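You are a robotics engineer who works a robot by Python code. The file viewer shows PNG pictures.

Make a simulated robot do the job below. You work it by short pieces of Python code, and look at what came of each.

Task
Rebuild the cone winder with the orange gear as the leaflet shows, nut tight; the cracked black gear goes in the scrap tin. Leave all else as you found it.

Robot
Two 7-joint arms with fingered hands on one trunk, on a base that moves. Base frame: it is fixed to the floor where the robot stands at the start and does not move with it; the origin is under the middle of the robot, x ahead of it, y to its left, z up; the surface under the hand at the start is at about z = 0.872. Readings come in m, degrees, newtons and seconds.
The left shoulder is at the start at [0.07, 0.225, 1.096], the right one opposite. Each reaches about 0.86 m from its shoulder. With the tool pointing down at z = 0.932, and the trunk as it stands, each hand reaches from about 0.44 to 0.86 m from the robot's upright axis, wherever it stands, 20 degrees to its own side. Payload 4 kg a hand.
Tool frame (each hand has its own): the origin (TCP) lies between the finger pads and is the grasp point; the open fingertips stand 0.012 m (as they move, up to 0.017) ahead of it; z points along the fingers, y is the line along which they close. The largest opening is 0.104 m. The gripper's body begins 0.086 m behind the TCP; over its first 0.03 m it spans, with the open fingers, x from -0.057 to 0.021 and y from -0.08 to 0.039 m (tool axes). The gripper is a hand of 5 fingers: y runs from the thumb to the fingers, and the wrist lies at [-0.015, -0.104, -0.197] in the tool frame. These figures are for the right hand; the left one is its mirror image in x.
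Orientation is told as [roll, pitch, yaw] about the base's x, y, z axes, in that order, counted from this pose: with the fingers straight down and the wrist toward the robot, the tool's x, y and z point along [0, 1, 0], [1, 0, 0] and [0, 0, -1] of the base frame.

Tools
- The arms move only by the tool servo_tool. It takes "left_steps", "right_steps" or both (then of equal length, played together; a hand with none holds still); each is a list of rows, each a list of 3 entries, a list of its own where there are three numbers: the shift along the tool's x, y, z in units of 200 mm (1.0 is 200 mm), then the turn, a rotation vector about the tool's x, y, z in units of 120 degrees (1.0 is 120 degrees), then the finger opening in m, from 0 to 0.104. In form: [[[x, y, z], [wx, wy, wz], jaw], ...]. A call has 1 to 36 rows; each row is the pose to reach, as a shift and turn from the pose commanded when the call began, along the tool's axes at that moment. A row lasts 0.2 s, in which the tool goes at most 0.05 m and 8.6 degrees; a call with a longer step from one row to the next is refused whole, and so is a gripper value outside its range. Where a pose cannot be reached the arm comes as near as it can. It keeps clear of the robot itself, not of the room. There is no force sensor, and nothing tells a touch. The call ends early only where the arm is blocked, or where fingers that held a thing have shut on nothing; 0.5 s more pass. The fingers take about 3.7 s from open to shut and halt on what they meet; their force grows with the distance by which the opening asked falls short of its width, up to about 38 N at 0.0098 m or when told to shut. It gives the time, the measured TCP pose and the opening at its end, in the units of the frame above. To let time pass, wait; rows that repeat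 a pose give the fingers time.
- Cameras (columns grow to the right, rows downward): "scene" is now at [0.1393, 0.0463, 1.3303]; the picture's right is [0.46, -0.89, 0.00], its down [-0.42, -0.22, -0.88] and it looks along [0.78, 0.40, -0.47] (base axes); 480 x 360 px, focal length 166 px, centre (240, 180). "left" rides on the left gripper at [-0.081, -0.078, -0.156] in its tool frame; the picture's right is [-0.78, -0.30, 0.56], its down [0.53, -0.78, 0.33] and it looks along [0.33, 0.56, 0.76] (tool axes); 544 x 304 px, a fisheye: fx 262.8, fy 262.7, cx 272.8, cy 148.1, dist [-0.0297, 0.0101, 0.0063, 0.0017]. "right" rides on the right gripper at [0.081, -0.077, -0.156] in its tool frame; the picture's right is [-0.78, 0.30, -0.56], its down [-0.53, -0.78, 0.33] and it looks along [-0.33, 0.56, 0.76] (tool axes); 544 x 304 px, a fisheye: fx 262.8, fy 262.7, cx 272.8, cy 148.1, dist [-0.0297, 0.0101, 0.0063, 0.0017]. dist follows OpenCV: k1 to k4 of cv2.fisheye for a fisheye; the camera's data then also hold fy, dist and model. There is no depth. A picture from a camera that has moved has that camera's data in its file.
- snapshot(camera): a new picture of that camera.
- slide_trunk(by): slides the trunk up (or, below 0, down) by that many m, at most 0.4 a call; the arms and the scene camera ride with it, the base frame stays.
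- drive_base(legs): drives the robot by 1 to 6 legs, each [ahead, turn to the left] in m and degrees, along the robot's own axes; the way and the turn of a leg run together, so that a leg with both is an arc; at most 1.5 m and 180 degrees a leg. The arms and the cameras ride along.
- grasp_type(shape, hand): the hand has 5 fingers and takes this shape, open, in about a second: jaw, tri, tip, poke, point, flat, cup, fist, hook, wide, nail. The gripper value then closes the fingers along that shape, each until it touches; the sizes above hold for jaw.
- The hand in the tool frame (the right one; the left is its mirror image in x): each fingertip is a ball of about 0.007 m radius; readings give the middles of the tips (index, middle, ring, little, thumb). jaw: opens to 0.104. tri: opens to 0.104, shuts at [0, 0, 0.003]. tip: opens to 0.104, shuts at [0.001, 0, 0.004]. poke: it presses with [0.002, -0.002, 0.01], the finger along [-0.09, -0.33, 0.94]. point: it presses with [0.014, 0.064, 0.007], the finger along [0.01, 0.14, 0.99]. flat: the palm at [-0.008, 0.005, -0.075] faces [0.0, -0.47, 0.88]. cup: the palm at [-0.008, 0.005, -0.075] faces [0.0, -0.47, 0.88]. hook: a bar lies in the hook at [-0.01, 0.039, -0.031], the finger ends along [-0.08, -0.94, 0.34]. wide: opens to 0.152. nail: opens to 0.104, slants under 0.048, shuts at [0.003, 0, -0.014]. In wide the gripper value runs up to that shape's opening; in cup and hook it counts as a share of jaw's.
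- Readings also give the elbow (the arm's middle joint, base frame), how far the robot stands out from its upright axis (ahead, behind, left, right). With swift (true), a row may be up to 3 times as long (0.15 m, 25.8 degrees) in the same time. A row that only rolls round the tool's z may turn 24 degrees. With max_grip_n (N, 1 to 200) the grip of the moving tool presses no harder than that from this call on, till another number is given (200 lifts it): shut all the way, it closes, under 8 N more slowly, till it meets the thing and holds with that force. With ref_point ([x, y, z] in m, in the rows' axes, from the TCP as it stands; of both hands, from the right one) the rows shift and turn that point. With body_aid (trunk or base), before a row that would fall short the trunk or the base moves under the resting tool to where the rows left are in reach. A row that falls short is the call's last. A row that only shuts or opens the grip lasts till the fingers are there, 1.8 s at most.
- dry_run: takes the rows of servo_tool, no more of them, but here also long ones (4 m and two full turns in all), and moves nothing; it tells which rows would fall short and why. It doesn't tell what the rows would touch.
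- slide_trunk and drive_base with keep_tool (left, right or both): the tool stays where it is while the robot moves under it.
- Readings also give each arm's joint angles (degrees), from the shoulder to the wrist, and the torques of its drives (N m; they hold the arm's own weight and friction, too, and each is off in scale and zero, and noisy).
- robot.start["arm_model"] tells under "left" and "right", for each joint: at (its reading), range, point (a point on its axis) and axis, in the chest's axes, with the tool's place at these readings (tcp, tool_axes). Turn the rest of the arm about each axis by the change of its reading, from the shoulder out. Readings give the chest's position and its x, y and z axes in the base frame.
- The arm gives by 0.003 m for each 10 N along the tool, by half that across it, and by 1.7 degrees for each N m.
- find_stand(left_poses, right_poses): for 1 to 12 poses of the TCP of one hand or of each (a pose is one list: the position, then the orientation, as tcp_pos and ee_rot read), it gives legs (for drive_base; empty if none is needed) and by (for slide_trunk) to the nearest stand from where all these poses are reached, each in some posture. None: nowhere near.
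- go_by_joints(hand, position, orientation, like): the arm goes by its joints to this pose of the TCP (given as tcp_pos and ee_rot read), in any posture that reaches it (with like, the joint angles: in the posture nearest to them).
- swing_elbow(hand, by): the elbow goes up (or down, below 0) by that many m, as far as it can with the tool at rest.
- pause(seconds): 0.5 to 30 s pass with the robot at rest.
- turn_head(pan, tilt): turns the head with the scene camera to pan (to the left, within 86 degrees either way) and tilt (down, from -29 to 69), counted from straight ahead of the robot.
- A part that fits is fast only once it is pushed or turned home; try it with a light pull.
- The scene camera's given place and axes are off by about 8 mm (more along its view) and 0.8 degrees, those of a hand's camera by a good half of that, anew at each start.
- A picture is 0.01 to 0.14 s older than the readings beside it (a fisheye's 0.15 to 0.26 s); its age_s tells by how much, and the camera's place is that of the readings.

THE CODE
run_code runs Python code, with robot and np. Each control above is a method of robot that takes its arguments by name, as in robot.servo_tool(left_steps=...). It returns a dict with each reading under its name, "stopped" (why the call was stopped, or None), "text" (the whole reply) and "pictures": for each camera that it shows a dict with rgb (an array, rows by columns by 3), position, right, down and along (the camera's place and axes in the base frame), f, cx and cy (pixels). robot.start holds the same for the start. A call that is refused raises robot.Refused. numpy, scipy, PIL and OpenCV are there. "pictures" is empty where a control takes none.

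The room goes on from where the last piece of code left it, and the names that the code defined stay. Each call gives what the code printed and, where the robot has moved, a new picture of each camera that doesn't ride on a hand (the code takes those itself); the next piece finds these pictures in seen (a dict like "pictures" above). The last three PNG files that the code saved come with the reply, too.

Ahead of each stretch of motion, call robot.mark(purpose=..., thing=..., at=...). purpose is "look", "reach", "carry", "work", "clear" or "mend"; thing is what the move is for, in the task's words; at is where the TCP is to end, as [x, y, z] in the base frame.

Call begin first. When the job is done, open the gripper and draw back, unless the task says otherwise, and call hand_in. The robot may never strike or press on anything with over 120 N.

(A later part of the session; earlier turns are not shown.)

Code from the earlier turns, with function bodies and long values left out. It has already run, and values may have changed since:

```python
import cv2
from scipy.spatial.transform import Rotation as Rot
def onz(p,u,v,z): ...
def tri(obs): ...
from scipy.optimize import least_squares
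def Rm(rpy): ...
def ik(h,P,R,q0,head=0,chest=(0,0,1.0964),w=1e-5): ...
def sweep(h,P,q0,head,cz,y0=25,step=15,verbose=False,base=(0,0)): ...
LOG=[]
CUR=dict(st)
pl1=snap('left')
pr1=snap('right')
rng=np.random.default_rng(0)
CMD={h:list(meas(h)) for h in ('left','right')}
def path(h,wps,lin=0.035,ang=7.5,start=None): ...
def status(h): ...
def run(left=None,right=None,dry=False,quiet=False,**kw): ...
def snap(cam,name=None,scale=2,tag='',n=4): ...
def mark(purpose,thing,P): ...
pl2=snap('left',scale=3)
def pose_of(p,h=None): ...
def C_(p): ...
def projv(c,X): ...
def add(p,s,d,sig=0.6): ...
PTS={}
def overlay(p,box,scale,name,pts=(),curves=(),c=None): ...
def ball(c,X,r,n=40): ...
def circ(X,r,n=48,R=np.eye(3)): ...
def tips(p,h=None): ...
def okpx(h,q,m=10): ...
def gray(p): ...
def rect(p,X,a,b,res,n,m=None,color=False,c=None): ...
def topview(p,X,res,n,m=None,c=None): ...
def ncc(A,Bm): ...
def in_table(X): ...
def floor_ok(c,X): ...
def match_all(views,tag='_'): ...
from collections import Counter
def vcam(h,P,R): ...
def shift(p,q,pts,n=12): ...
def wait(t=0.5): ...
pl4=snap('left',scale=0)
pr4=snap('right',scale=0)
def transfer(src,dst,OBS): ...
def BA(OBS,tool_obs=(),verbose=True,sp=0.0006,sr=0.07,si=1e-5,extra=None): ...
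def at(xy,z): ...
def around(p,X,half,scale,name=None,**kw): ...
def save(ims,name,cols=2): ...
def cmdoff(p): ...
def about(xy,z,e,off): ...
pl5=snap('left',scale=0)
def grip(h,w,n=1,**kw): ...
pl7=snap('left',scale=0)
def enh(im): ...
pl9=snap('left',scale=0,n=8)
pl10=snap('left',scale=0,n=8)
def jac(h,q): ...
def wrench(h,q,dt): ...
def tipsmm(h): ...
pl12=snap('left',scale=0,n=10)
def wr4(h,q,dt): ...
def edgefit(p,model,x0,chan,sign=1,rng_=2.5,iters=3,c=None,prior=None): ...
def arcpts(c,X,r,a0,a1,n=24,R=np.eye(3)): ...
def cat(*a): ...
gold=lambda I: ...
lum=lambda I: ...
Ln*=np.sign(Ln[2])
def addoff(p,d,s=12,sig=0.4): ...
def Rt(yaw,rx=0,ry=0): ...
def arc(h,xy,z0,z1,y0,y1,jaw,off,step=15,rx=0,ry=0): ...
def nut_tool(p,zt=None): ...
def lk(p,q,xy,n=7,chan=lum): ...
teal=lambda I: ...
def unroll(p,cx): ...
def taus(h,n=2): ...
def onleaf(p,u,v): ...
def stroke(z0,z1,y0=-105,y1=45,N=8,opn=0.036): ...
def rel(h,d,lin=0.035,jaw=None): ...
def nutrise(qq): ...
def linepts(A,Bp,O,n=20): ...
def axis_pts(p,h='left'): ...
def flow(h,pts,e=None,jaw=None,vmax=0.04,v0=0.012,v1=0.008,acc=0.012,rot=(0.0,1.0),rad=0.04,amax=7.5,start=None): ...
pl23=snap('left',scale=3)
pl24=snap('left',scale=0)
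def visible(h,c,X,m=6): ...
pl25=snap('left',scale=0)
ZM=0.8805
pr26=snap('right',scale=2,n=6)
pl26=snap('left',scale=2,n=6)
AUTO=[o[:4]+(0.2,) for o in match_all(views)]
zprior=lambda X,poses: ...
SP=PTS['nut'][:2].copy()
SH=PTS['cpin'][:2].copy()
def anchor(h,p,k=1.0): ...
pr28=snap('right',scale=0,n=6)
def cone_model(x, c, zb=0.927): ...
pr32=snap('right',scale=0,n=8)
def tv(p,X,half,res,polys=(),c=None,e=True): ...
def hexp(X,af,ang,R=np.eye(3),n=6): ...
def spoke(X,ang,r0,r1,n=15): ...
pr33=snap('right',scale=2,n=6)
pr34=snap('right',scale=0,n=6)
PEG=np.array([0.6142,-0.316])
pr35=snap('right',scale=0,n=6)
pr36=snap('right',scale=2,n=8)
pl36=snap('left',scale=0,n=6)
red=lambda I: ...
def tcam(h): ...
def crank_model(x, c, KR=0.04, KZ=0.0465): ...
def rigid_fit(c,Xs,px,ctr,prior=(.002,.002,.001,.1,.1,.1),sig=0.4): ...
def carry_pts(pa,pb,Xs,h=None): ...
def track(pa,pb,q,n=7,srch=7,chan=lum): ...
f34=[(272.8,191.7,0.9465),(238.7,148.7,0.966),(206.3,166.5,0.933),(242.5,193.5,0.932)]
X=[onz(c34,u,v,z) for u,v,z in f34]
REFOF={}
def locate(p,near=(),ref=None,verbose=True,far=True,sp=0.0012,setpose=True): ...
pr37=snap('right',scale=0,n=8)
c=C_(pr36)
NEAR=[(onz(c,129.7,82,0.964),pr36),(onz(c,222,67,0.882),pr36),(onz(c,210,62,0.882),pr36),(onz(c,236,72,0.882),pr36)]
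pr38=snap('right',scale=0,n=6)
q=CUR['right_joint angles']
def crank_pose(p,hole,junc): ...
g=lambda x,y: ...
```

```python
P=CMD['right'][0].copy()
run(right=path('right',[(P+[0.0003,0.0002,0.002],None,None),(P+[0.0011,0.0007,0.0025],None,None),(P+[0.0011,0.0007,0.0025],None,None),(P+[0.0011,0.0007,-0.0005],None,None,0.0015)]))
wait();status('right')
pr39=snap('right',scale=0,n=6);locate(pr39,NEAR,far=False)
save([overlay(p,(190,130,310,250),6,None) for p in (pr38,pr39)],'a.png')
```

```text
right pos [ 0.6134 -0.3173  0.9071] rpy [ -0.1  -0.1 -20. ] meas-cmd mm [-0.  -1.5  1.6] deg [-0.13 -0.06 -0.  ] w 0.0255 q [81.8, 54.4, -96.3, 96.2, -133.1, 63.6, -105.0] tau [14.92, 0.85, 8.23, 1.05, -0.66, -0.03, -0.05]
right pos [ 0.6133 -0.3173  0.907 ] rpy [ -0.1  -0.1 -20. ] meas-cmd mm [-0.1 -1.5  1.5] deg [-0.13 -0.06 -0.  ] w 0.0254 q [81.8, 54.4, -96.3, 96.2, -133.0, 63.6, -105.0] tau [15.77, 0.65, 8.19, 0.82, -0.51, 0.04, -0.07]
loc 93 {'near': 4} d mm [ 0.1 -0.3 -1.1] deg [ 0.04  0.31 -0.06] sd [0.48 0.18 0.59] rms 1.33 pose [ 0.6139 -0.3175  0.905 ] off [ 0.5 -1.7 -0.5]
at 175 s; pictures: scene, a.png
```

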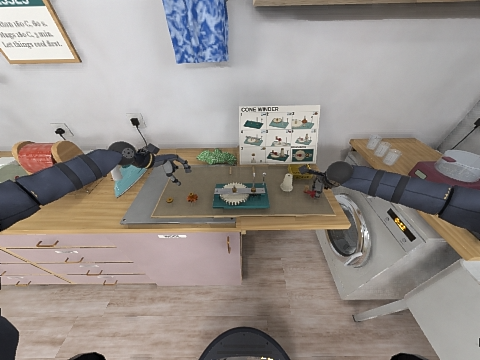

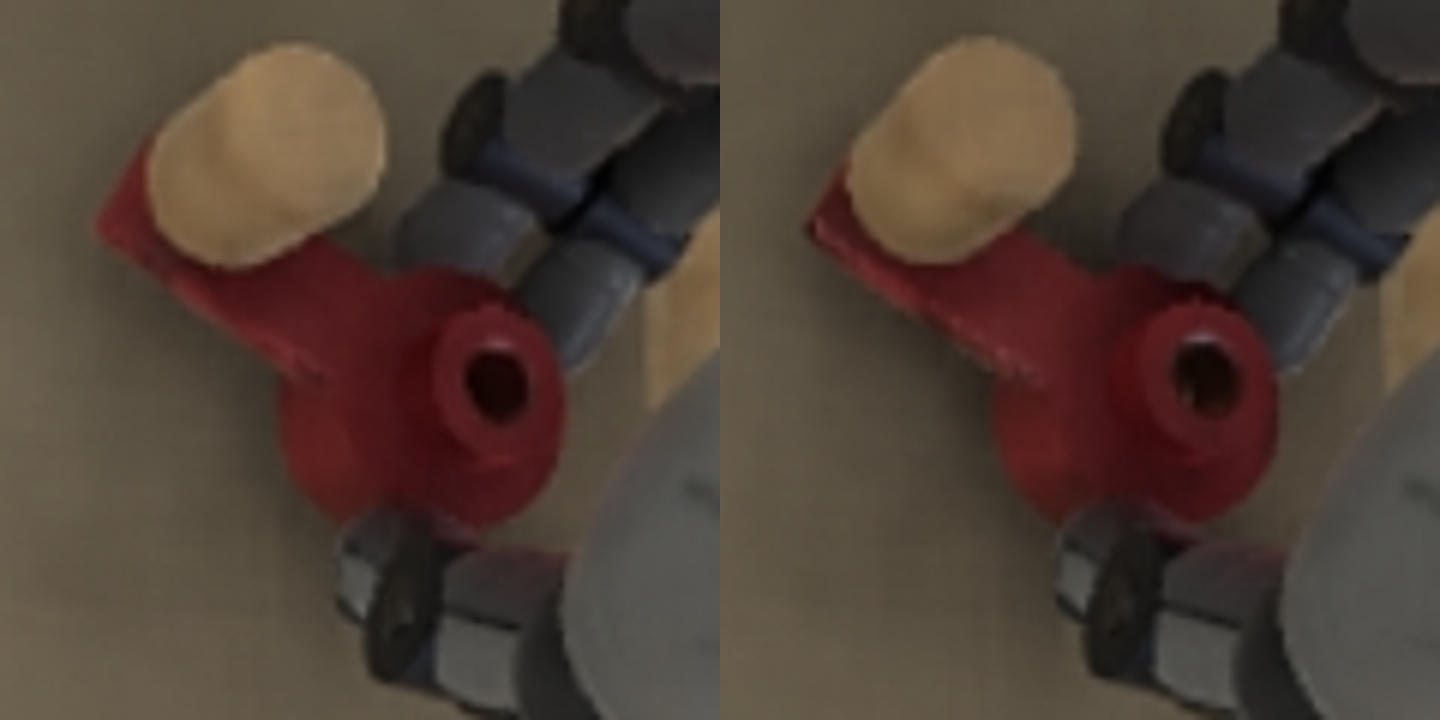

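```python
run(right=rel('right',[0,0,-0.0078],0.0026))
CRANK_SET=(CMD['right'][0].copy(),CMD['right'][1].copy())
wind=[np.array(x) for x in ([0.625,-0.05,1.06],[0.625,-0.05,0.9],[0.625,-0.11,0.92],[0.625,0.12,0.92],[0.625,0.12,1.03],[0.625,-0.11,1.04])]
res=[]
for i in range(8000):
    P=np.array([rng.uniform(.54,.70),rng.uniform(-.34,-.2),rng.uniform(1.0,1.08)]);e=[rng.uniform(10,42),rng.uniform(-25,5),rng.uniform(-30,20)]
    c=vcam('right',P,Rm(e))
    if c['position'][1]>-0.23: continue
    if all(visible('right',c,x) for x in wind): res.append((np.linalg.norm(c['position']-[.625,-.05,.97])+0.001*np.hypot(e[0],e[1]),P,e,c['position']))
res.sort(key=lambda x:x[0])
for s_,P,e,cp in res[:10]:
    q,er=ik('right',P,Rm(e),np.array(CUR['right_joint angles']),0,(0,0,1.206));print(round(s_,3),P,np.round(e),cp,np.round(q),round(er,4))
pr40=snap('right',scale=0,n=4)
save([overlay(p,(190,130,310,250),6,None) for p in (pr39,pr40)],'a.png')
```

```text
right pos [ 0.6129 -0.3157  0.898 ] rpy [ -0.1  -0.1 -20.1] meas-cmd mm [-0.5  0.1  0.3] deg [-0.13 -0.06 -0.1 ] w 0.0254 q [80.9, 54.1, -96.5, 95.7, -133.9, 62.9, -104.3] tau [15.54, 0.15, 8.6, 1.56, -0.47, -0.1, 0.02]
0.301 [ 0.6633 -0.2291  1.0009] [ 21. -15.  13.] [ 0.5455 -0.2405  1.1521] [  74.   56.  -77.   88.  -94.   34. -160.] 0.0
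0.303 [ 0.6697 -0.2248  1.0036] [ 24. -20.  10.] [ 0.5385 -0.2399  1.1429] [  76.   58.  -84.   90. -100.   23. -151.] 0.0
0.304 [ 0.6948 -0.2194  1.0227] [ 19. -12.  19.] [ 0.5835 -0.234   1.1785] [  77.   48.  -74.   78.  -90.   43. -169.] 0.0081
0.304 [ 0.6487 -0.2277  1.0039] [22. -2. 13.] [ 0.567  -0.2316  1.1775] [  77.   52.  -75.   84.  -91.   50. -158.] 0.0
0.309 [ 0.6464 -0.2024  1.0126] [ 22. -20.  18.] [ 0.5177 -0.2314  1.1521] [  71.   57.  -75.   93.  -92.   29. -166.] 0.0
0.312 [ 0.6972 -0.2301  1.0034] [24. -9. 19.] [ 0.5994 -0.256   1.1665] [  72.   47.  -67.   74.  -90.   47. -169.] 0.0192
0.314 [ 0.6795 -0.2136  1.0313] [ 22. -25.  15.] [ 0.5392 -0.2376  1.1602] [  72.   56.  -74.   88.  -93.   26. -166.] 0.0
0.314 [ 0.6451 -0.2379  1.0173] [18. -5. 18.] [ 0.552  -0.2396  1.1852] [  78.   54.  -74.   85.  -90.   51. -165.] 0.0
0.316 [ 0.6911 -0.202   1.0259] [ 27. -19.  19.] [ 0.5693 -0.2447  1.168 ] [  69.   50.  -65.   82.  -90.   36. -169.] 0.0159
0.317 [ 0.6529 -0.2347  1.003 ] [ 24. -17.  13.] [ 0.5318 -0.2535  1.1508] [  72.   59.  -75.   90.  -91.   31. -163.] 0.0
at 176 s; pictures: scene, a.png
```

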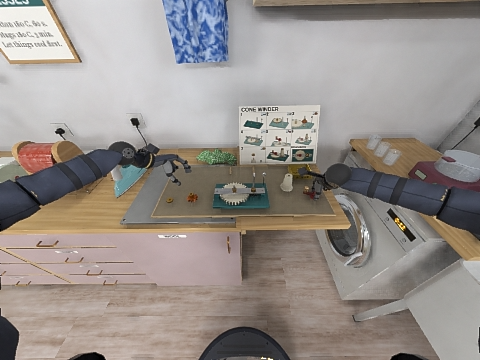

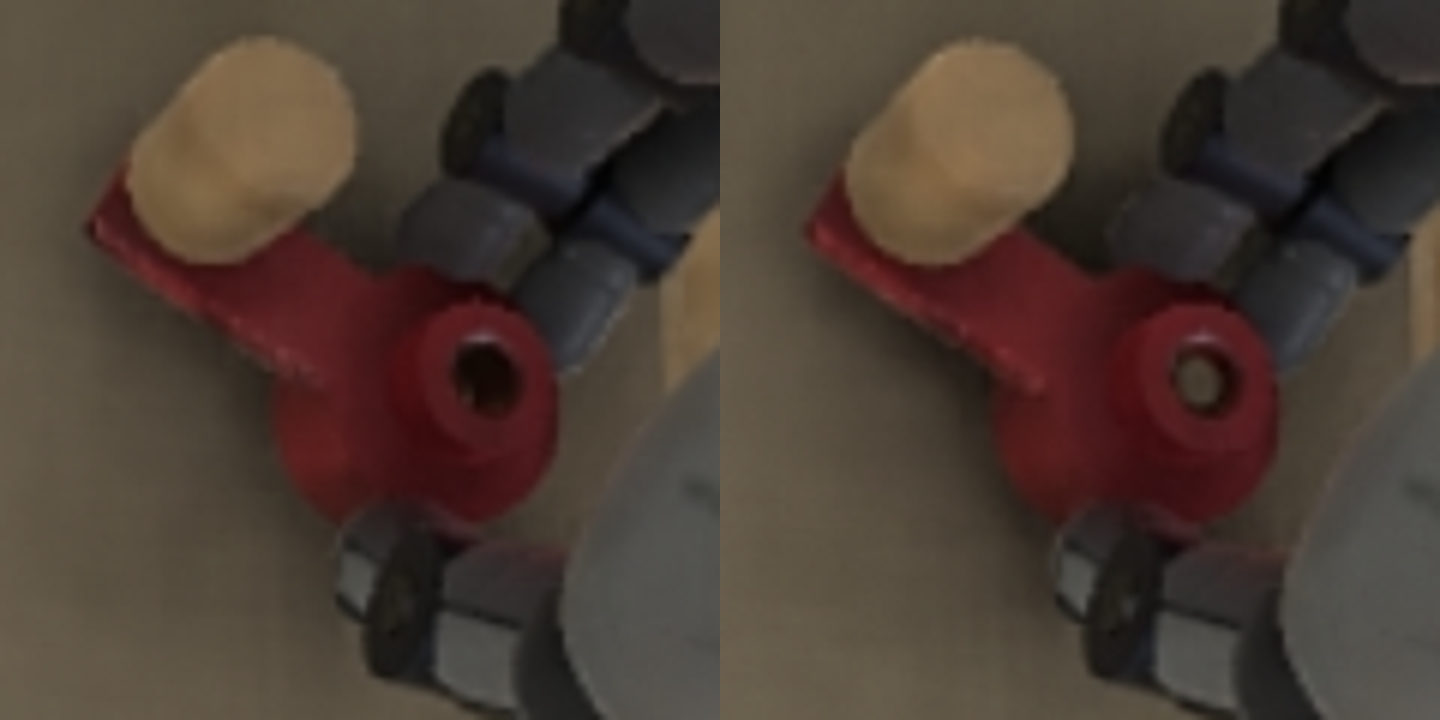

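```python
RWAIT=([0.63,-0.235,1.02],(23,-12,5))
mark('clear','crank',RWAIT[0])
grip('right',0.05,quiet=True)
pr41=snap('right',scale=0,n=6)
P=CMD['right'][0]
pp=flow('right',[at(P,1.01),RWAIT[0]],RWAIT[1],0.04,vmax=0.03,v0=0.008,rot=(0.25,1))
run(right=pp)
BRC=np.array([0.6253,0.0088])
mark('reach','bridge',at(BRC,0.922))
anchor('left',pl26,0.6)
pp=flow('left',[[0.625,0.06,0.99],at(BRC,0.985),at(BRC,0.965)],0,0.05,vmax=0.03,v0=0.01,v1=0.006,rot=(0,0.7),acc=0.006)
print(np.round([np.r_[p[0],(p[1].T@(at(SP,1.013)-p[0]))] for p in pp],3))
run(left=pp,dry=True);run(left=pp);wait();status('left')
pl42=snap('left',scale=3,n=8);pr42=snap('right',scale=3,n=8)
```

```text
right pos [ 0.6315 -0.2371  1.022 ] rpy [ 22.9 -12.    4.8] meas-cmd mm [ 1.5 -2.1  2. ] deg [-0.1  -0.01 -0.22] w 0.0402 q [83.3, 61.5, -87.1, 98.6, -106.3, 34.9, -135.9] tau [15.16, 0.5, 9.29, 0.45, -0.16, -0.93, 0.02]
[[ 0.64   0.223  0.987 -0.256  0.052  0.084]
 [ 0.639  0.205  0.987 -0.244  0.042  0.065]
 [ 0.636  0.181  0.988 -0.226  0.031  0.043]
 [ 0.634  0.152  0.988 -0.201  0.019  0.02 ]
 [ 0.631  0.122  0.989 -0.174  0.01   0.001]
 [ 0.628  0.093  0.989 -0.144  0.003 -0.014]
 [ 0.626  0.064  0.989 -0.113 -0.001 -0.024]
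 [ 0.625  0.037  0.988 -0.087  0.    -0.025]
 [ 0.625  0.017  0.984 -0.067  0.    -0.029]
 [ 0.625  0.009  0.974 -0.058 -0.    -0.039]
 [ 0.625  0.009  0.965 -0.058 -0.    -0.048]]
11 rows every row is in reach
left fingertips at the last pose, as now bent (base frame): [[0.599, 0.279, 0.96], [0.592, 0.295, 0.96], [0.544, 0.29, 1.02], [0.539, 0.301, 1.027], [0.528, 0.255, 0.962]]
left pos [0.624  0.0077 0.9637] rpy [-0.3  0.1  0.2] meas-cmd mm [-1.3 -1.1 -1.3] deg [-0.3  0.1  0.2] w 0.0496 q [94.9, 17.0, -104.6, 87.0, 58.1, -67.2, 81.3] tau [20.1, 0.49, 7.16, -0.85, -0.66, 0.3, -0.03]
left pos [0.6239 0.0077 0.9638] rpy [-0.3  0.1  0.1] meas-cmd mm [-1.4 -1.1 -1.2] deg [-0.3  0.1  0.1] w 0.0496 q [94.9, 17.0, -104.6, 87.0, 58.1, -67.1, 81.3] tau [20.91, 0.84, 7.2, -0.93, -0.6, 0.21, -0.04]
at 183 s; pictures: scene, left.png, right.png
```

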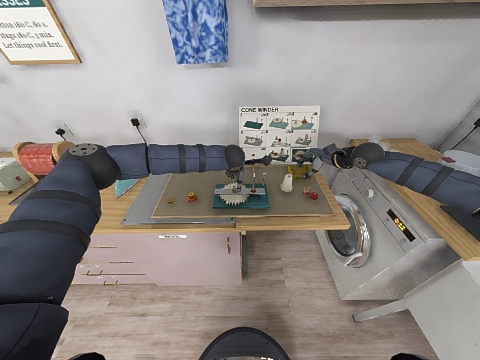

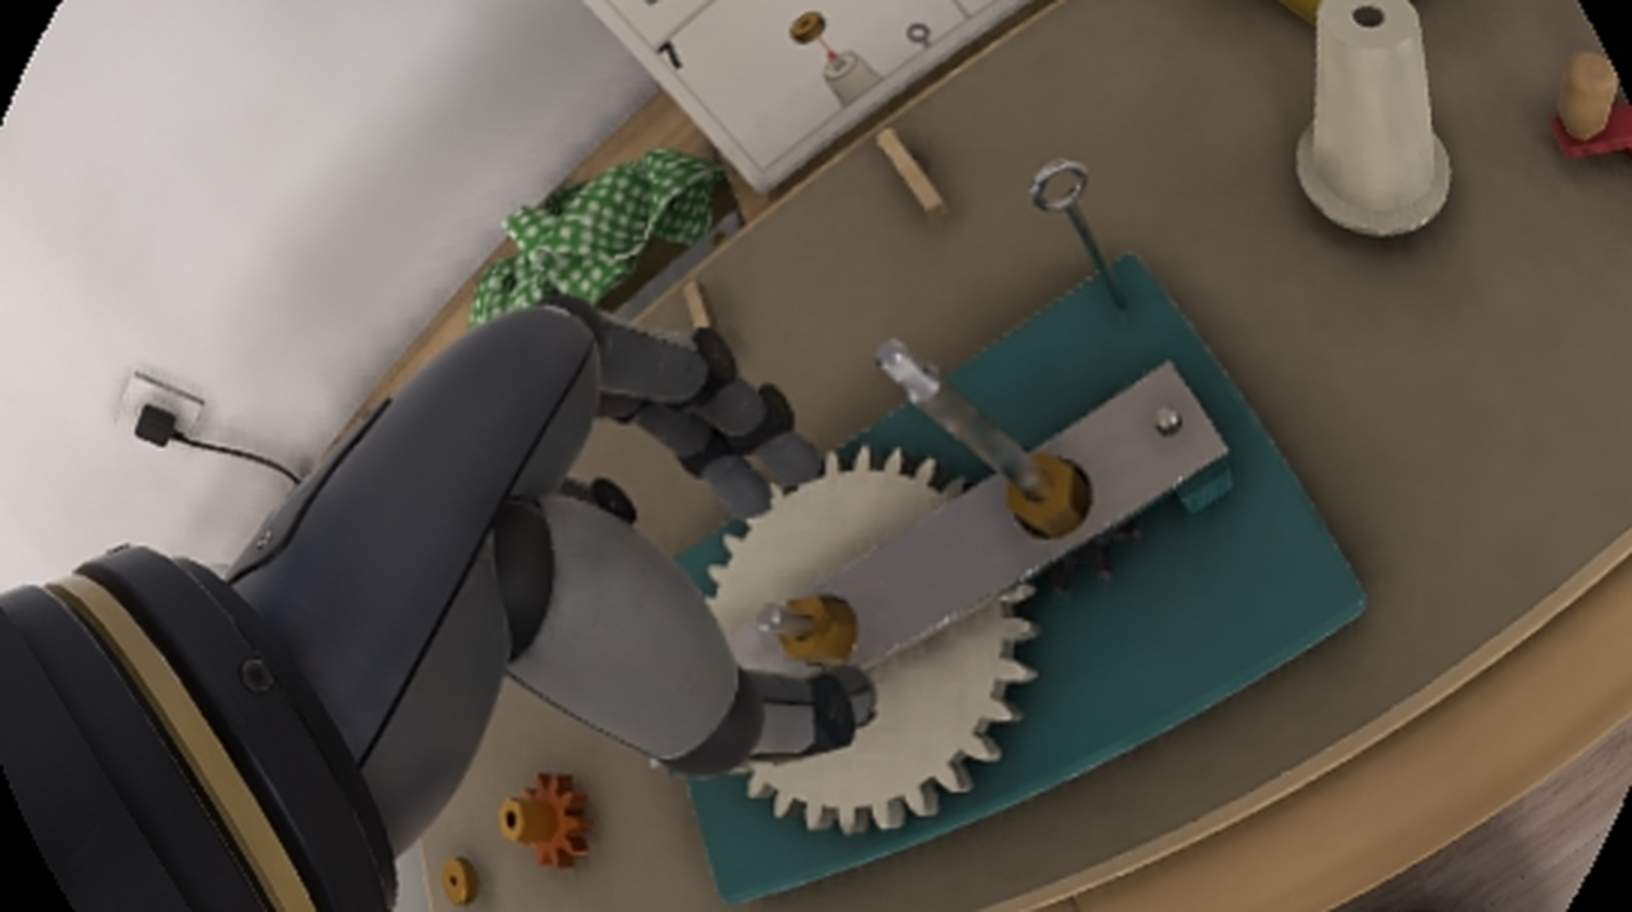

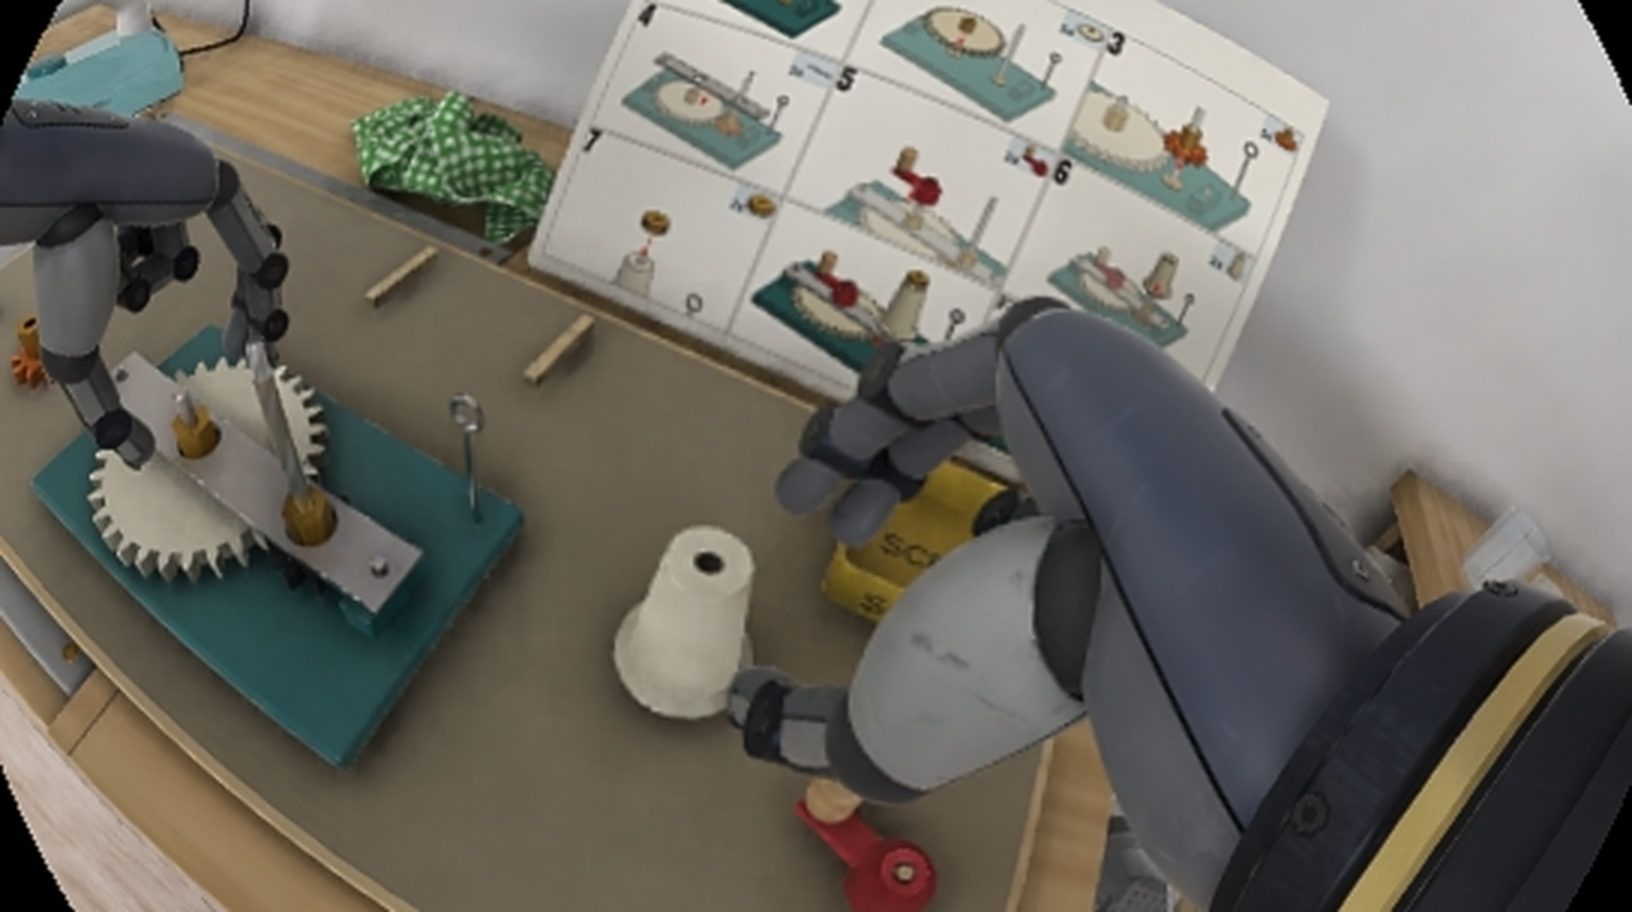

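```python
BOX=np.array([0.6253,0.0035,0.0675,0.116,0.895,0.0,0.882])  # centre u,v, half u,v, top z, yaw, bottom z
MATE=np.array([0.5268,0.8435,-0.3675,0.365,0.8805,0.0])      # front, back, right, left, z, yaw
def box_sil(c,b=None,n=(14,24),rho=0.002):
    b=BOX if b is None else b;Rz=Rot.from_rotvec([0,0,b[5]]).as_matrix();out=[]
    for ax in (0,1):
        for sg in (1,-1):
            o=Rz[:,ax]*sg;t=Rz[:,1-ax];best=None
            for z in (b[4]-rho,b[6]+rho):
                C0=at(b[:2],z)+o*(b[2+ax]-rho);d=C0-c['position'];d=d-t*(d@t);ang=np.arctan2(d@o,-d[2])
                nn=o*np.cos(ang)+np.array([0,0,1.])*np.sin(ang)
                if best is None or ang>best[0]: best=(ang,C0+rho*nn,nn)
            L=b[3-ax]-0.006;out.append(linepts(best[1]-t*L,best[1]+t*L,best[2],n[1-ax]))
    return cat(*out)
def mat_lines(m=None):
    m=MATE if m is None else m;z=m[4];Rz=Rot.from_rotvec([0,0,m[5]]).as_matrix();o=np.array([.68,0,0])
    X_,T,O=cat(linepts([m[0],-.35,z],[m[0],.35,z],[-1,0,0],36),linepts([m[1],-.22,z],[m[1],.35,z],[1,0,0],26),linepts([.535,m[2],z],[.74,m[2],z],[0,-1,0],12),linepts([.535,m[3],z],[.83,m[3],z],[0,1,0],14))
    return (X_-o)@Rz.T+o,T,O
def search(p,c,mod,kind,rng_=3.5):
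    X_,Tn,O=mod;I=p['rgb'].astype(np.float32);q=projv(c,X_);t=projv(c,X_+1e-4*Tn)-q;n=np.c_[t[:,1],-t[:,0]];n/=np.linalg.norm(n,axis=1)[:,None]
    n*=np.sign(np.sum(n*(projv(c,X_+1e-4*O)-q),1))[:,None];t/=np.linalg.norm(t,axis=1)[:,None];ts=np.arange(-rng_,rng_+.01,.1)
    G=I[...,0]
    S=lambda G,d:sum(cv2.remap(G,(q[:,:1]+k*t[:,:1]+n[:,:1]*(ts+d)).astype(np.float32),(q[:,1:]+k*t[:,1:]+n[:,1:]*(ts+d)).astype(np.float32),cv2.INTER_CUBIC) for k in (-2,-1,0,1,2))/5
    g=S(G,.7)-S(G,-.7);k=g.argmax(1);i=np.arange(len(k));ok=(k>0)&(k<len(ts)-1)&np.array([okpx(p['cam'],x,4) for x in q])
    T=teal(I)
    if kind=='box': ok&=(S(T,-3)[i,k]>55)&(np.abs(S(T,4)[i,k]+42)<25)&(S(G,4)[i,k]<135)&(g[i,k]>10)
    else: ok&=(np.abs(S(T,-4)[i,k]+42)<22)&(S(T,1.2)[i,k]<S(T,-4)[i,k]-4)&(g[i,k]>8)&(np.abs(S(G,-3)[i,k]-S(G,-7)[i,k])<7)
    return q+n*ts[k][:,None],n,ok*1.0
BAV=[pl4,pl5,pl7,pl9,pl10,pl12,pl2,pl1,pr1,pr4,pr26,pl26]
for it in range(3):
    D=[(C_(p),search(p,C_(p),box_sil(C_(p)),'box'),search(p,C_(p),mat_lines(),'mat',5)) for p in BAV]
    s=least_squares(lambda b:np.concatenate([np.sum((projv(c,box_sil(c,b)[0])-e)*n,1)*w for c,(e,n,w),_ in D]+[[(b[6]-.8805)/.003]]),BOX,loss='cauchy',f_scale=.3,x_scale=1e-3);BOX=s.x
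    s2=least_squares(lambda m:np.concatenate([np.sum((projv(c,mat_lines(m)[0])-e)*n,1)*w for c,_,(e,n,w) in D]+[[(m[3]-.365)/.03]]),MATE,loss='cauchy',f_scale=.3,x_scale=1e-3);MATE=s2.x
    print(BOX,np.median(np.abs(s.fun[s.fun!=0])),(s.fun!=0).sum(),MATE,np.median(np.abs(s2.fun[s2.fun!=0])),(s2.fun!=0).sum())
def locate(p,near=(),verbose=True,far=True,sp=0.0015,setpose=True):
    h=p['cam'];P0,Ra=pose_of(p);pose=(P0,Ra);x=np.zeros(6)
    for it in range(2):
        c=vcam(h,*pose);Xs=[];qs=[];ws=[];tg=[]
        cand=[(n[0],n[1],np.array([0,0,1.]),n[2] if len(n)>2 else 10,'near') for n in near]
        if far:
            for n,ids in REFOF.items():
                ids=[i for i in ids if i!=p['id']]
                if ids and okpx(h,projv(c,PTS[n])[0],8): cand.append((PTS[n],min((LOG[i] for i in ids),key=lambda q:np.linalg.norm(C_(q)['position']-c['position'])),Ln if 'leaf' in n else np.array([0,0,1.]),11,n[1:5]))
        for X_,rf,nrm,hs,t in cand:
            X_=np.array(X_,float)
            if t=='floo' and not floor_ok(c,X_): continue
            a=np.cross(nrm,[1.,0,0]);a/=np.linalg.norm(a);b=np.cross(nrm,a);res=np.linalg.norm(X_-c['position'])/263*.8
            m=ncc(rect(rf,X_,a,b,res,hs),rect(p,X_,a,b,res,hs+(7 if it==0 else 4),c=c))
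            if m and m[0]>0.75: Xs.append(X_);qs.append(projv(c,X_+res*(m[1]*a+m[2]*b))[0]);ws.append(0.25 if t=='near' else 0.35);tg.append(t)
        mb=box_sil(c);ml=mat_lines();eb=search(p,c,mb,'box');el=search(p,c,ml,'mat');E=cat(eb[:2],el[:2]);w=np.r_[eb[2]/0.5,el[2]/0.5];XE=np.vstack([mb[0],ml[0]])
        Xs=np.array(Xs).reshape(-1,3);qs=np.array(qs).reshape(-1,2);ws=np.array(ws).reshape(-1,1)
        mk=lambda x:(P0+x[:3],Rot.from_rotvec(x[3:]).as_matrix()@Ra)
        def f(x):
            cc=vcam(h,*mk(x));e=np.r_[((projv(cc,Xs)-qs)/ws).ravel(),np.sum((projv(cc,XE)-E[0])*E[1],1)*w]
            return np.r_[np.sign(e)*np.sqrt(np.log1p(e*e)),x/np.array([sp]*3+[np.radians(.08)]*3)]
        s=least_squares(f,x,x_scale=1e-3);x=s.x;pose=mk(x)
    sd=np.sqrt(np.diag(np.linalg.inv(s.jac.T@s.jac)))
    if setpose: p['pose']=pose
    if verbose: print('loc',p['id'],h,dict(Counter(tg)),int(eb[2].sum()),int(el[2].sum()),'d',np.round(x[:3]*1000,1),np.round(np.degrees(x[3:]),2),'sd',np.round(sd[:3]*1000,2),'rms',round(float(np.sqrt(np.mean(s.fun[s.fun!=0]**2))),2),'pose',pose[0],'off',np.round((pose[0]-p['cmd'][h][0])*1000,1))
    return pose
for p in (pl42,pr42,pr33,pr32,pr28,pr34,pr35,pl36,pl23,pl24,pl25,pr36,pr37,pr38,pr39): locate(p)
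```

```text
[ 0.6254  0.0036  0.0684  0.1161  0.8978 -0.0021  0.8864] 0.20943201922125582 410 [ 0.5265  0.8447 -0.3685  0.3599  0.8812 -0.0024] 0.107974907319487 396
[ 0.6254  0.0036  0.0684  0.1161  0.8977 -0.002   0.8867] 0.20319613875283543 400 [ 0.5265  0.8447 -0.3684  0.36    0.8812 -0.0023] 0.10494848576867939 381
[ 0.6254  0.0036  0.0684  0.1161  0.8977 -0.0019  0.8867] 0.20068381352424652 403 [ 0.5265  0.8446 -0.3684  0.3599  0.8812 -0.0023] 0.1004136765741529 382
loc 96 left {'leaf': 2} 48 19 d [ 0.8  0.1 -0.3] [-0.    0.02  0.05] sd [0.14 0.18 0.25] rms 0.55 pose [0.6241 0.0089 0.9635] off [-1.2  0.1 -1.5]
loc 97 right {'leaf': 32} 51 30 d [ 0.5  0.7 -0.3] [0.06 0.02 0.01] sd [0.21 0.23 0.27] rms 0.35 pose [ 0.6322 -0.2367  1.0211] off [ 2.2 -1.7  1.1]
loc 83 right {'leaf': 6} 22 20 d [-0.9 -0.6  0.4] [-0.03 -0.01  0.01] sd [0.19 0.17 0.36] rms 0.31 pose [0.6233 0.0314 0.9622] off [-1.4 -0.8 -3.3]
loc 81 right {'leaf': 18} 27 11 d [-0.4  0.9 -1.9] [-0.02 -0.02 -0.07] sd [0.13 0.11 0.24] rms 0.38 pose [ 0.6688 -0.2057  0.9378] off [-1.2 -0.7 -1.7]
loc 73 right {'leaf': 31} 40 22 d [0.7 1.  0.2] [ 0.05  0.04 -0.03] sd [0.12 0.19 0.24] rms 0.39 pose [ 0.625  -0.0499  0.9779] off [ 0.7 -0.5 -0.6]
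loc 85 right {'leaf': 3} 28 20 d [-0.9 -0.6 -0.3] [-0.02 -0.01 -0.02] sd [0.14 0.14 0.29] rms 0.28 pose [0.6231 0.0292 0.9348] off [-1.7 -2.9  1.3]
loc 87 right {'leaf': 8} 21 20 d [-0.7 -0.3 -0.6] [-0.02  0.01  0.01] sd [0.19 0.18 0.34] rms 0.3 pose [0.6227 0.03   0.9683] off [-1.5 -1.1  0.8]
loc 90 left {'leaf': 5, 'floo': 4} 58 53 d [ 0.6 -0.  -0.1] [ 0.09 -0.05  0.02] sd [0.21 0.22 0.28] rms 0.58 pose [0.6419 0.2363 0.9879] off [1.9 1.3 2.9]
loc 67 left {} 4 15 d [ 0.4 -0.8  0.9] [-0.01  0.   -0.01] sd [0.15 0.31 0.41] rms 0.36 pose [0.5976 0.31   0.8988] off [-2.4 -0.   0.8]
loc 68 left {} 3 15 d [ 0.6 -0.7  0.2] [-0.01  0.01  0.03] sd [0.15 0.3  0.38] rms 0.41 pose [0.5992 0.3094 0.8928] off [-0.8 -0.6  3.6]
loc 69 left {} 5 15 d [ 0.2 -1.3  1. ] [-0.01  0.    0.03] sd [0.15 0.32 0.42] rms 0.44 pose [0.5986 0.3094 0.9025] off [-1.4 -0.6  2.5]
loc 89 right {'leaf': 1} 7 9 d [0.7 1.2 0.4] [ 0.01  0.01 -0.02] sd [0.27 0.3  0.35] rms 0.44 pose [ 0.6157 -0.3164  0.9521] off [ 1.5 -0.4 -0.9]
loc 91 right {} 6 5 d [-0.1  1.9  0.6] [-0.02  0.    0.03] sd [0.28 0.29 0.37] rms 0.46 pose [ 0.6133 -0.3171  0.9188] off [ 1.  -0.6  0.8]
loc 92 right {} 7 4 d [0.2 0.7 1.1] [-0.02 -0.    0.02] sd [0.31 0.31 0.42] rms 0.47 pose [ 0.6132 -0.3163  0.9092] off [0.9 0.2 3.2]
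loc 93 right {} 6 3 d [ 0.4  1.5 -0.3] [-0.01 -0.01 -0.  ] sd [0.37 0.28 0.37] rms 0.44 pose [ 0.6142 -0.3157  0.9058] off [0.8 0.1 0.3]
at 183 s; pictures: none, as the robot has not moved
```

```python
def zsweep(views,xy,zs,n=14,res=0.0007,chan=lum):
    sc=[]
    for z in zs:
        A=[chan(topview(p,at(xy,z),res,n).astype(np.float32)).ravel() for p in views];sc.append(np.corrcoef(A)[np.triu_indices(len(views),1)].mean())
    k=int(np.argmax(sc));return round(zs[k],4),round(sc[k],3)
zs=np.arange(0.903,0.935,0.0001)
for a_ in (-20,0,-40): print('gear top',zsweep([pl42,pr42,pr33,pr35],SH+0.062*np.array([np.cos(np.radians(a_)),np.sin(np.radians(a_))]),zs,n=10))
print('bridge far edge')
for p in (pl42,pr42,pr33,pr32,pr26,pl36,pr4,pl4):
    x,e=edgefit(p,lambda x,c:linepts([x[0],-0.081,0.918],[x[0],-0.07,0.918],[1,0,0]),[0.6413],lambda I:I[...,0],1,rng_=3);c=C_(p)
    y,e2=edgefit(p,lambda x,c:linepts([x[0],-0.078,0.918],[x[0],-0.065,0.918],[-1,0,0]),[0.6093],lambda I:I[...,0],1,rng_=3)
    w,e3=edgefit(p,lambda x,c:linepts([0.613,x[0],0.918],[0.637,x[0],0.918],[0,-1,0]),[-0.099],lambda I:I[...,0],1,rng_=3)
    d=c['position']-[.625,-.099,.918];print(p['id'],x*1000,round(e,2),y*1000,round(e2,2),w*1000,round(e3,2),np.round(d[:2]/d[2],2))
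save([enh(overlay(pl42,(330,105,420,195),8,None)),enh(overlay(pr42,(80,140,170,230),8,None)),enh(around(pl36,at(SH+[0,.05],.915),45,8)),enh(around(pr33,at(SH+[0,.06],.915),45,8))],'a.png')
```

```text
gear top (np.float64(0.9098), np.float64(0.526))
gear top (np.float64(0.9095), np.float64(0.85))
gear top (np.float64(0.9102), np.float64(0.81))
bridge far edge
96 [641.1866] 0.15 [608.9829] 0.2 [-98.7232] 0.16 [-0.42  0.11]
97 [641.2693] 0.13 [609.0812] 0.3 [-99.6075] 0.11 [-0.4  -0.52]
83 [641.0947] 0.11 [612.6929] 0.28 [-99.3665] 0.79 [0.02 1.18]
81 [641.2532] 0.12 [609.1695] 0.2 [-98.4834] 0.21 [-0.09 -0.09]
70 [638.0593] 0.74 [606.5755] 0.98 [-98.4599] 0.81 [-0.21  0.5 ]
90 [640.472] 0.08 [607.9379] 0.14 [-97.5394] 0.82 [-0.31  1.42]
13 [641.3274] 0.14 [608.1143] 0.32 [-99.5214] 0.2 [-0.52 -0.45]
12 [638.4832] 0.8 [605.2656] 1.03 [-99.0617] 0.43 [-0.23  0.53]
at 183 s; pictures: a.png
```

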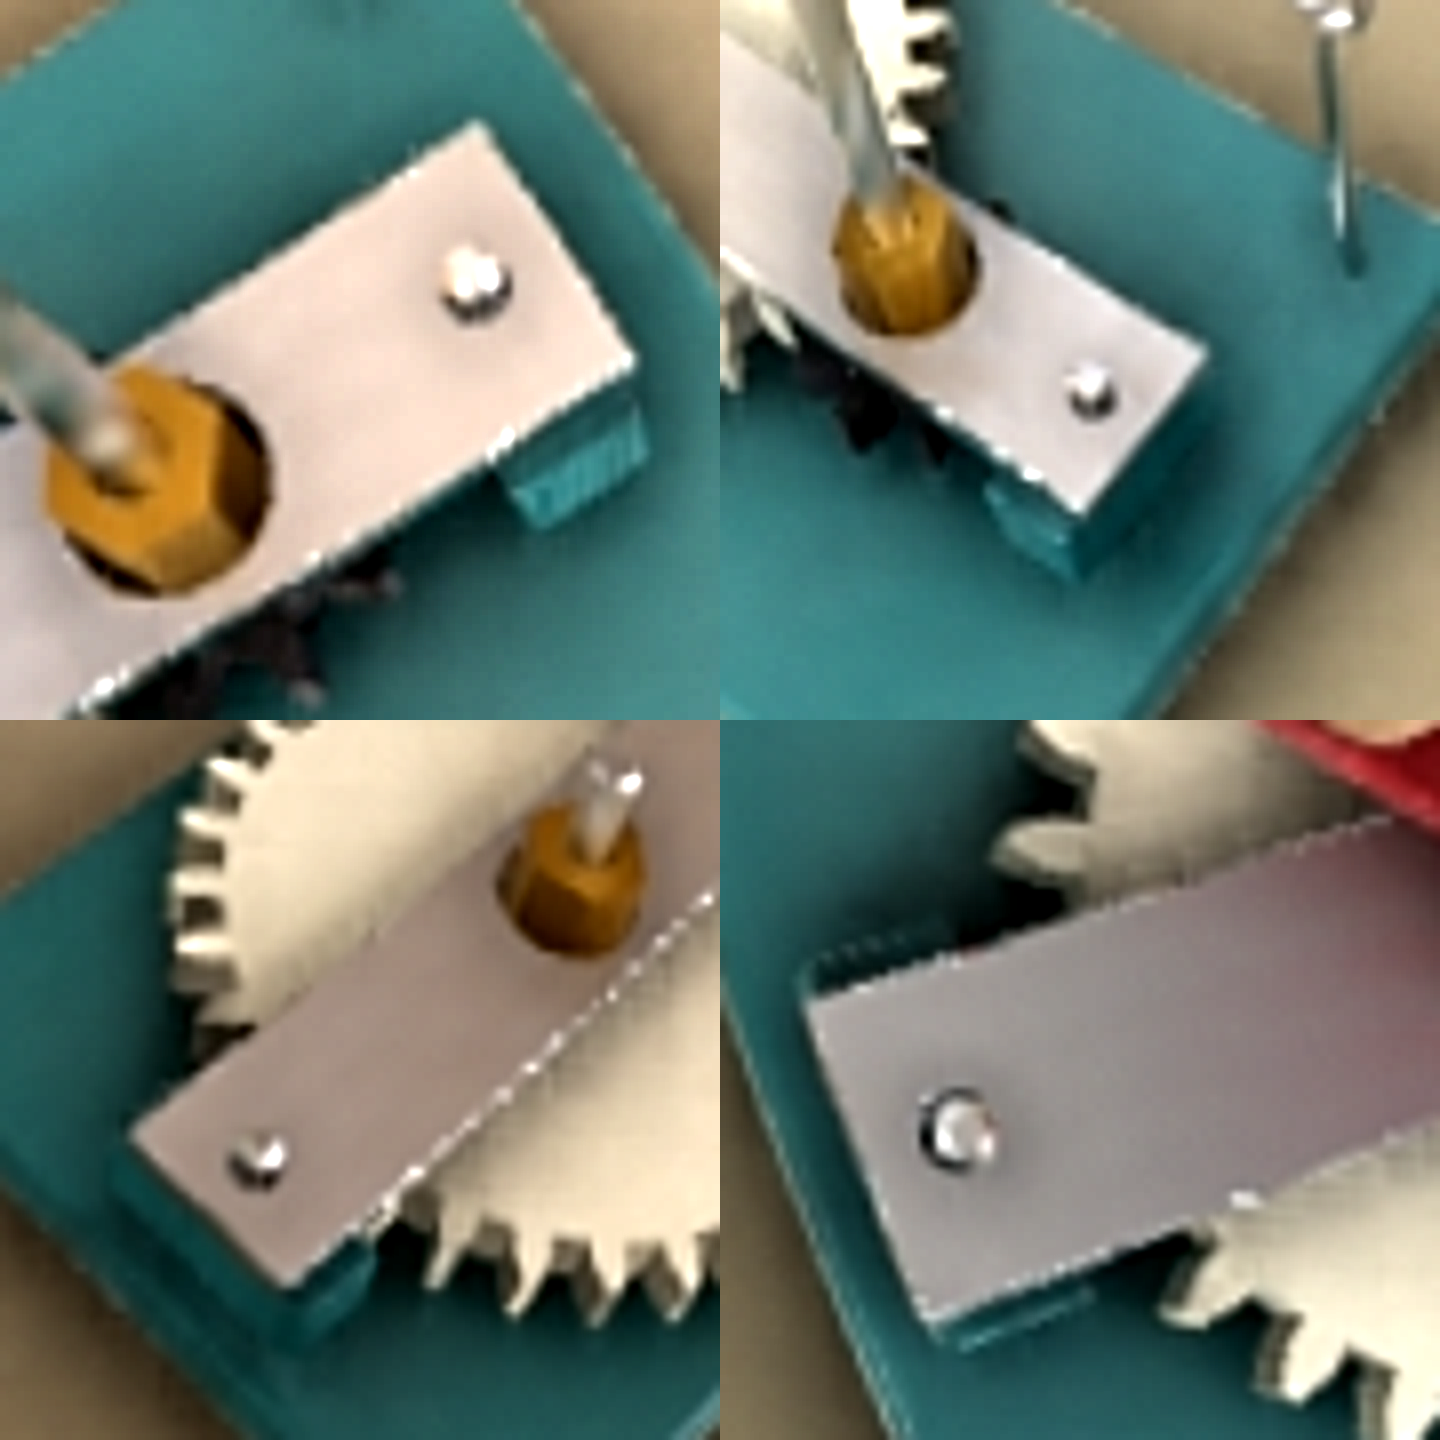

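```python
qL=np.array(CUR['left_joint angles']);qR=np.array(CUR['right_joint angles'])
print(CUR['chest position'],CUR['robot x, y, heading'])
for bx in (0,0.05,0.07):
    ch=(bx,0,1.206)
    print(bx,'rails',[np.round(x,3) for x in ik('left',[0.797,0.0,0.894],Rm([0,0,0]),qL,0,ch)])
    print('  nut L',sweep('left',at(SP,1.014),qL,0,1.206,y0=0,step=10,base=(bx,0)),'cone R',sweep('right',at(SP,1.08),qR,0,1.206,y0=0,step=10,base=(bx,0)),'peg R',sweep('right',at(PEG,0.9),qR,0,1.206,y0=-20,step=10,base=(bx,0)))
rl=[tri([(C_(pr42),a[0]/3-.5,a[1]/3-.5),(C_(pr33),b[0]/2-.5,b[1]/2-.5),(C_(pr32),d[0]/2-.5,d[1]/2-.5)]) for a,b,d in (((370,294),(319,160),(96,35)),((433,249),(302,75),(142,-8)),((530,371),(502,144),(272,118)),((587,316),(475,75),(322,47)))]
for x in rl: print(x)
print('ring',tri([(C_(pl42),1058/3-.5,185/3-.5),(C_(pr42),465/3-.5,412/3-.5),(C_(pr32),268/2-.5,230/2-.5)]))
print('spindle tip',tri([(C_(pl42),890/3-.5,352/3-.5),(C_(pr42),256/3-.5,347/3-.5),(C_(pr26),215+212/6-.5,110+582/6-.5)]))
```

```text
[0.0014, -0.0004, 1.2045] [0.0008, 0.0028, 24.7]
0 rails [array([ 78.759, -14.704, -90.539,   7.195,  66.762, -42.669,  32.346]), np.float64(0.02)]
  nut L [-110, 70] cone R [-100, 40] peg R [-150, 20]
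0.05 rails [array([  82.284,   -2.53 , -101.43 ,   36.305,   65.039,  -50.827,
         52.552]), np.float64(0.0)]
  nut L [-140, 80] cone R [-120, 50] peg R [-230, 20]
0.07 rails [array([  83.923,    1.854, -103.796,   47.357,   62.316,  -52.684,
         60.497]), np.float64(0.0)]
  nut L [-160, 90] cone R [-130, 50] peg R [-230, 20]
(array([0.7723, 0.0554, 0.8867]), [array([0.7, 2.3]), array([0.5, 0.3]), array([-1.2, -4.2])])
(array([0.8255, 0.0561, 0.8861]), [array([-1.5,  2.8]), array([-0.2,  5.4]), array([ 5.3, -9.4])])
(array([ 0.7708, -0.0642,  0.8892]), [array([-0.1,  2.3]), array([0.5, 1. ]), array([ 0.6, -5. ])])
(array([ 0.8282, -0.0645,  0.8897]), [array([0.1, 1.3]), array([0.1, 1.1]), array([ 0.7, -3.2])])
ring (array([ 0.6747, -0.0996,  0.9662]), [array([2., 0.]), array([-0.8,  0.7]), array([ 0. , -4.1])])
spindle tip (array([ 0.626 , -0.05  ,  1.0117]), [array([1.2, 0.3]), array([-0.2, -0.4]), array([-0. , -0.4])])
at 183 s; pictures: none, as the robot has not moved
```

```python
anchor('left',pl42,1.0)
CMD['left'][1]=Rot.from_rotvec(np.radians([-0.15,0.05,0.12])).as_matrix()@CMD['left'][1]
run(left=flow('left',[at(BRC,0.945),at(BRC,0.9235)],-0.1,0.042,vmax=0.012,v0=0.008,v1=0.003,acc=0.003));wait()
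pl43=snap('left',scale=0,n=8);locate(pl43);print(tipsmm('left'))
pr43=snap('right',scale=0,n=6)
save([around(p,at(BRC,.92),55,7) for p in (pl43,pr43)],'a.png')
```

```text
left pos [0.6262 0.0074 0.9237] rpy [0.2 0.  0.1] meas-cmd mm [ 0.9 -1.4  0.2] deg [ 0.2 -0.   0.2] w 0.0422 q [90.8, 15.8, -106.1, 84.8, 53.9, -65.2, 82.9] tau [20.17, 0.73, 7.07, -0.2, -0.68, 0.12, 0.02]
loc 98 left {} 45 15 d [ 0.2  0.2 -0.5] [-0.01  0.05  0.01] sd [0.12 0.14 0.2 ] rms 0.56 pose [0.6259 0.0083 0.9234] off [ 0.6 -0.5 -0.1]
[[-9.0, 28.2, 3.8], [8.6, 28.9, 4.4], [-0.3, -29.3, 3.8]]
at 185 s; pictures: scene, a.png
```

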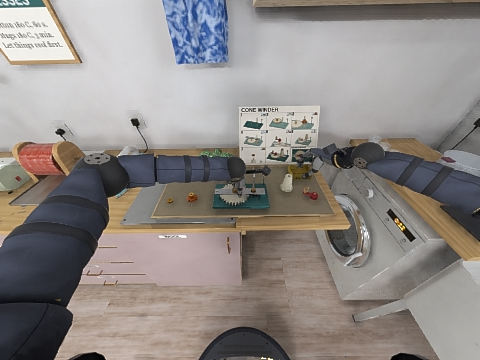

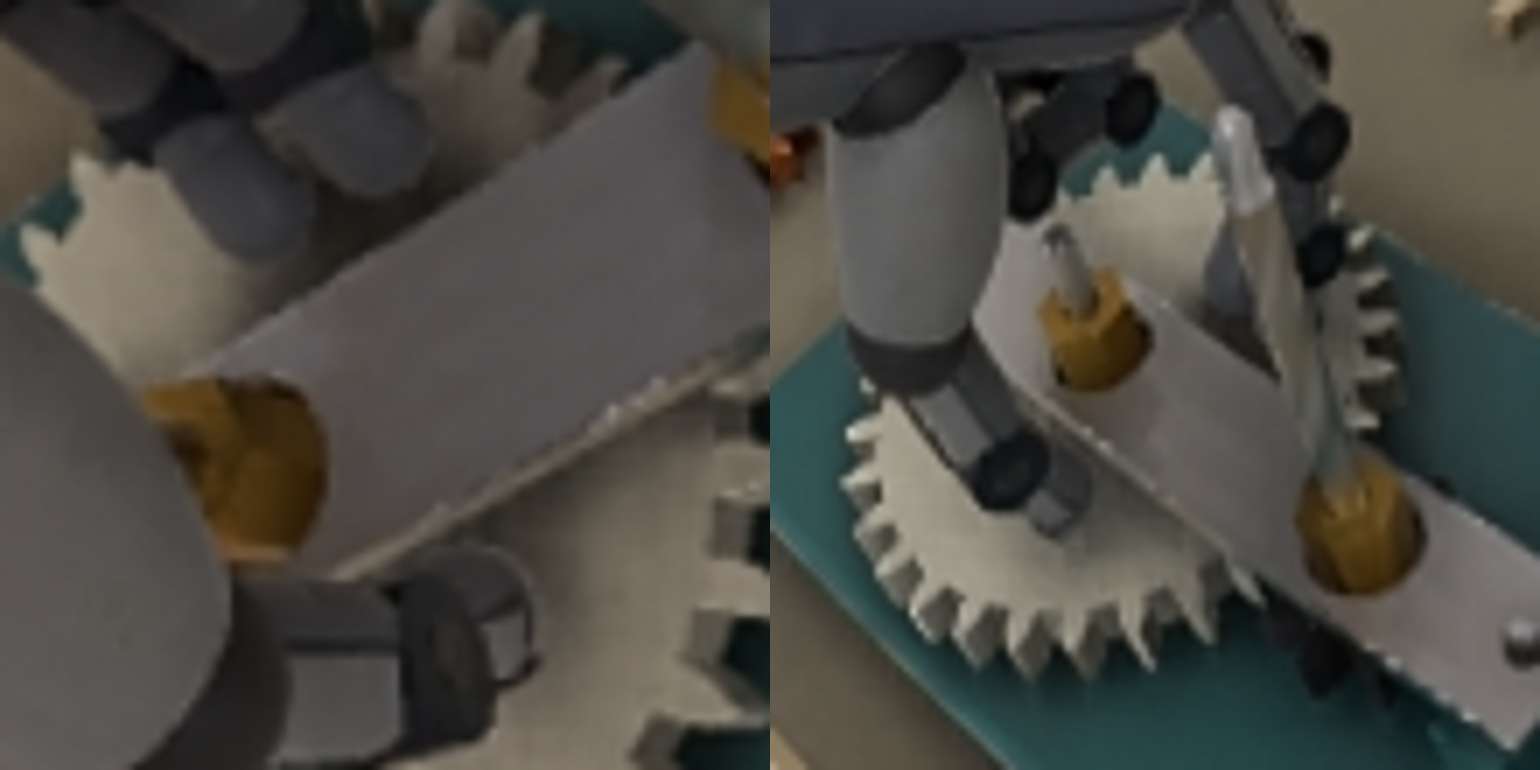

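```python
run(left=path('left',[(CMD['left'][0]+[-0.0003,0.0003,-0.0027],None,0.036)],lin=0.0014))
r=grip('left',0.0,max_grip_n=10);wait();status('left');print(tipsmm('left'))
pl44=snap('left',scale=0,n=8);locate(pl44);pr44=snap('right',scale=0,n=6)
save([around(p,at(BRC,.92),55,7) for p in (pl44,pr44)],'a.png')
```

```text
left pos [0.6265 0.0083 0.9222] rpy [0.2 0.  0.1] meas-cmd mm [ 1.5 -0.8  1.4] deg [ 0.2 -0.   0.2] w 0.035 q [90.6, 15.8, -106.1, 84.7, 53.7, -65.1, 82.9] tau [19.93, -0.18, 7.06, -0.84, -0.54, 0.17, 0.01]
left pos [0.6246 0.0081 0.9231] rpy [0.2 0.1 0.1] meas-cmd mm [-0.4 -1.   2.3] deg [0.2 0.1 0.2] w 0.0264 q [90.6, 15.8, -106.1, 84.6, 53.8, -65.1, 82.9] tau [19.91, 0.04, 6.5, -0.46, -0.36, 0.11, -0.08]
left pos [0.6245 0.008  0.9233] rpy [0.2 0.1 0.1] meas-cmd mm [-0.5 -1.1  2.5] deg [0.2 0.1 0.2] w 0.0257 q [90.6, 15.8, -106.1, 84.6, 53.8, -65.1, 82.8] tau [18.9, -0.11, 6.23, -0.5, -0.39, 0.09, -0.04]
[[-8.3, 19.8, 3.5], [9.2, 21.3, 3.3], [0.0, -21.0, 2.8]]
loc 100 left {} 46 15 d [ 1.4  0.2 -0.6] [-0.02  0.01  0.02] sd [0.12 0.13 0.2 ] rms 0.58 pose [0.6262 0.0083 0.9228] off [ 1.2 -0.8  2. ]
at 187 s; pictures: scene, a.png
```

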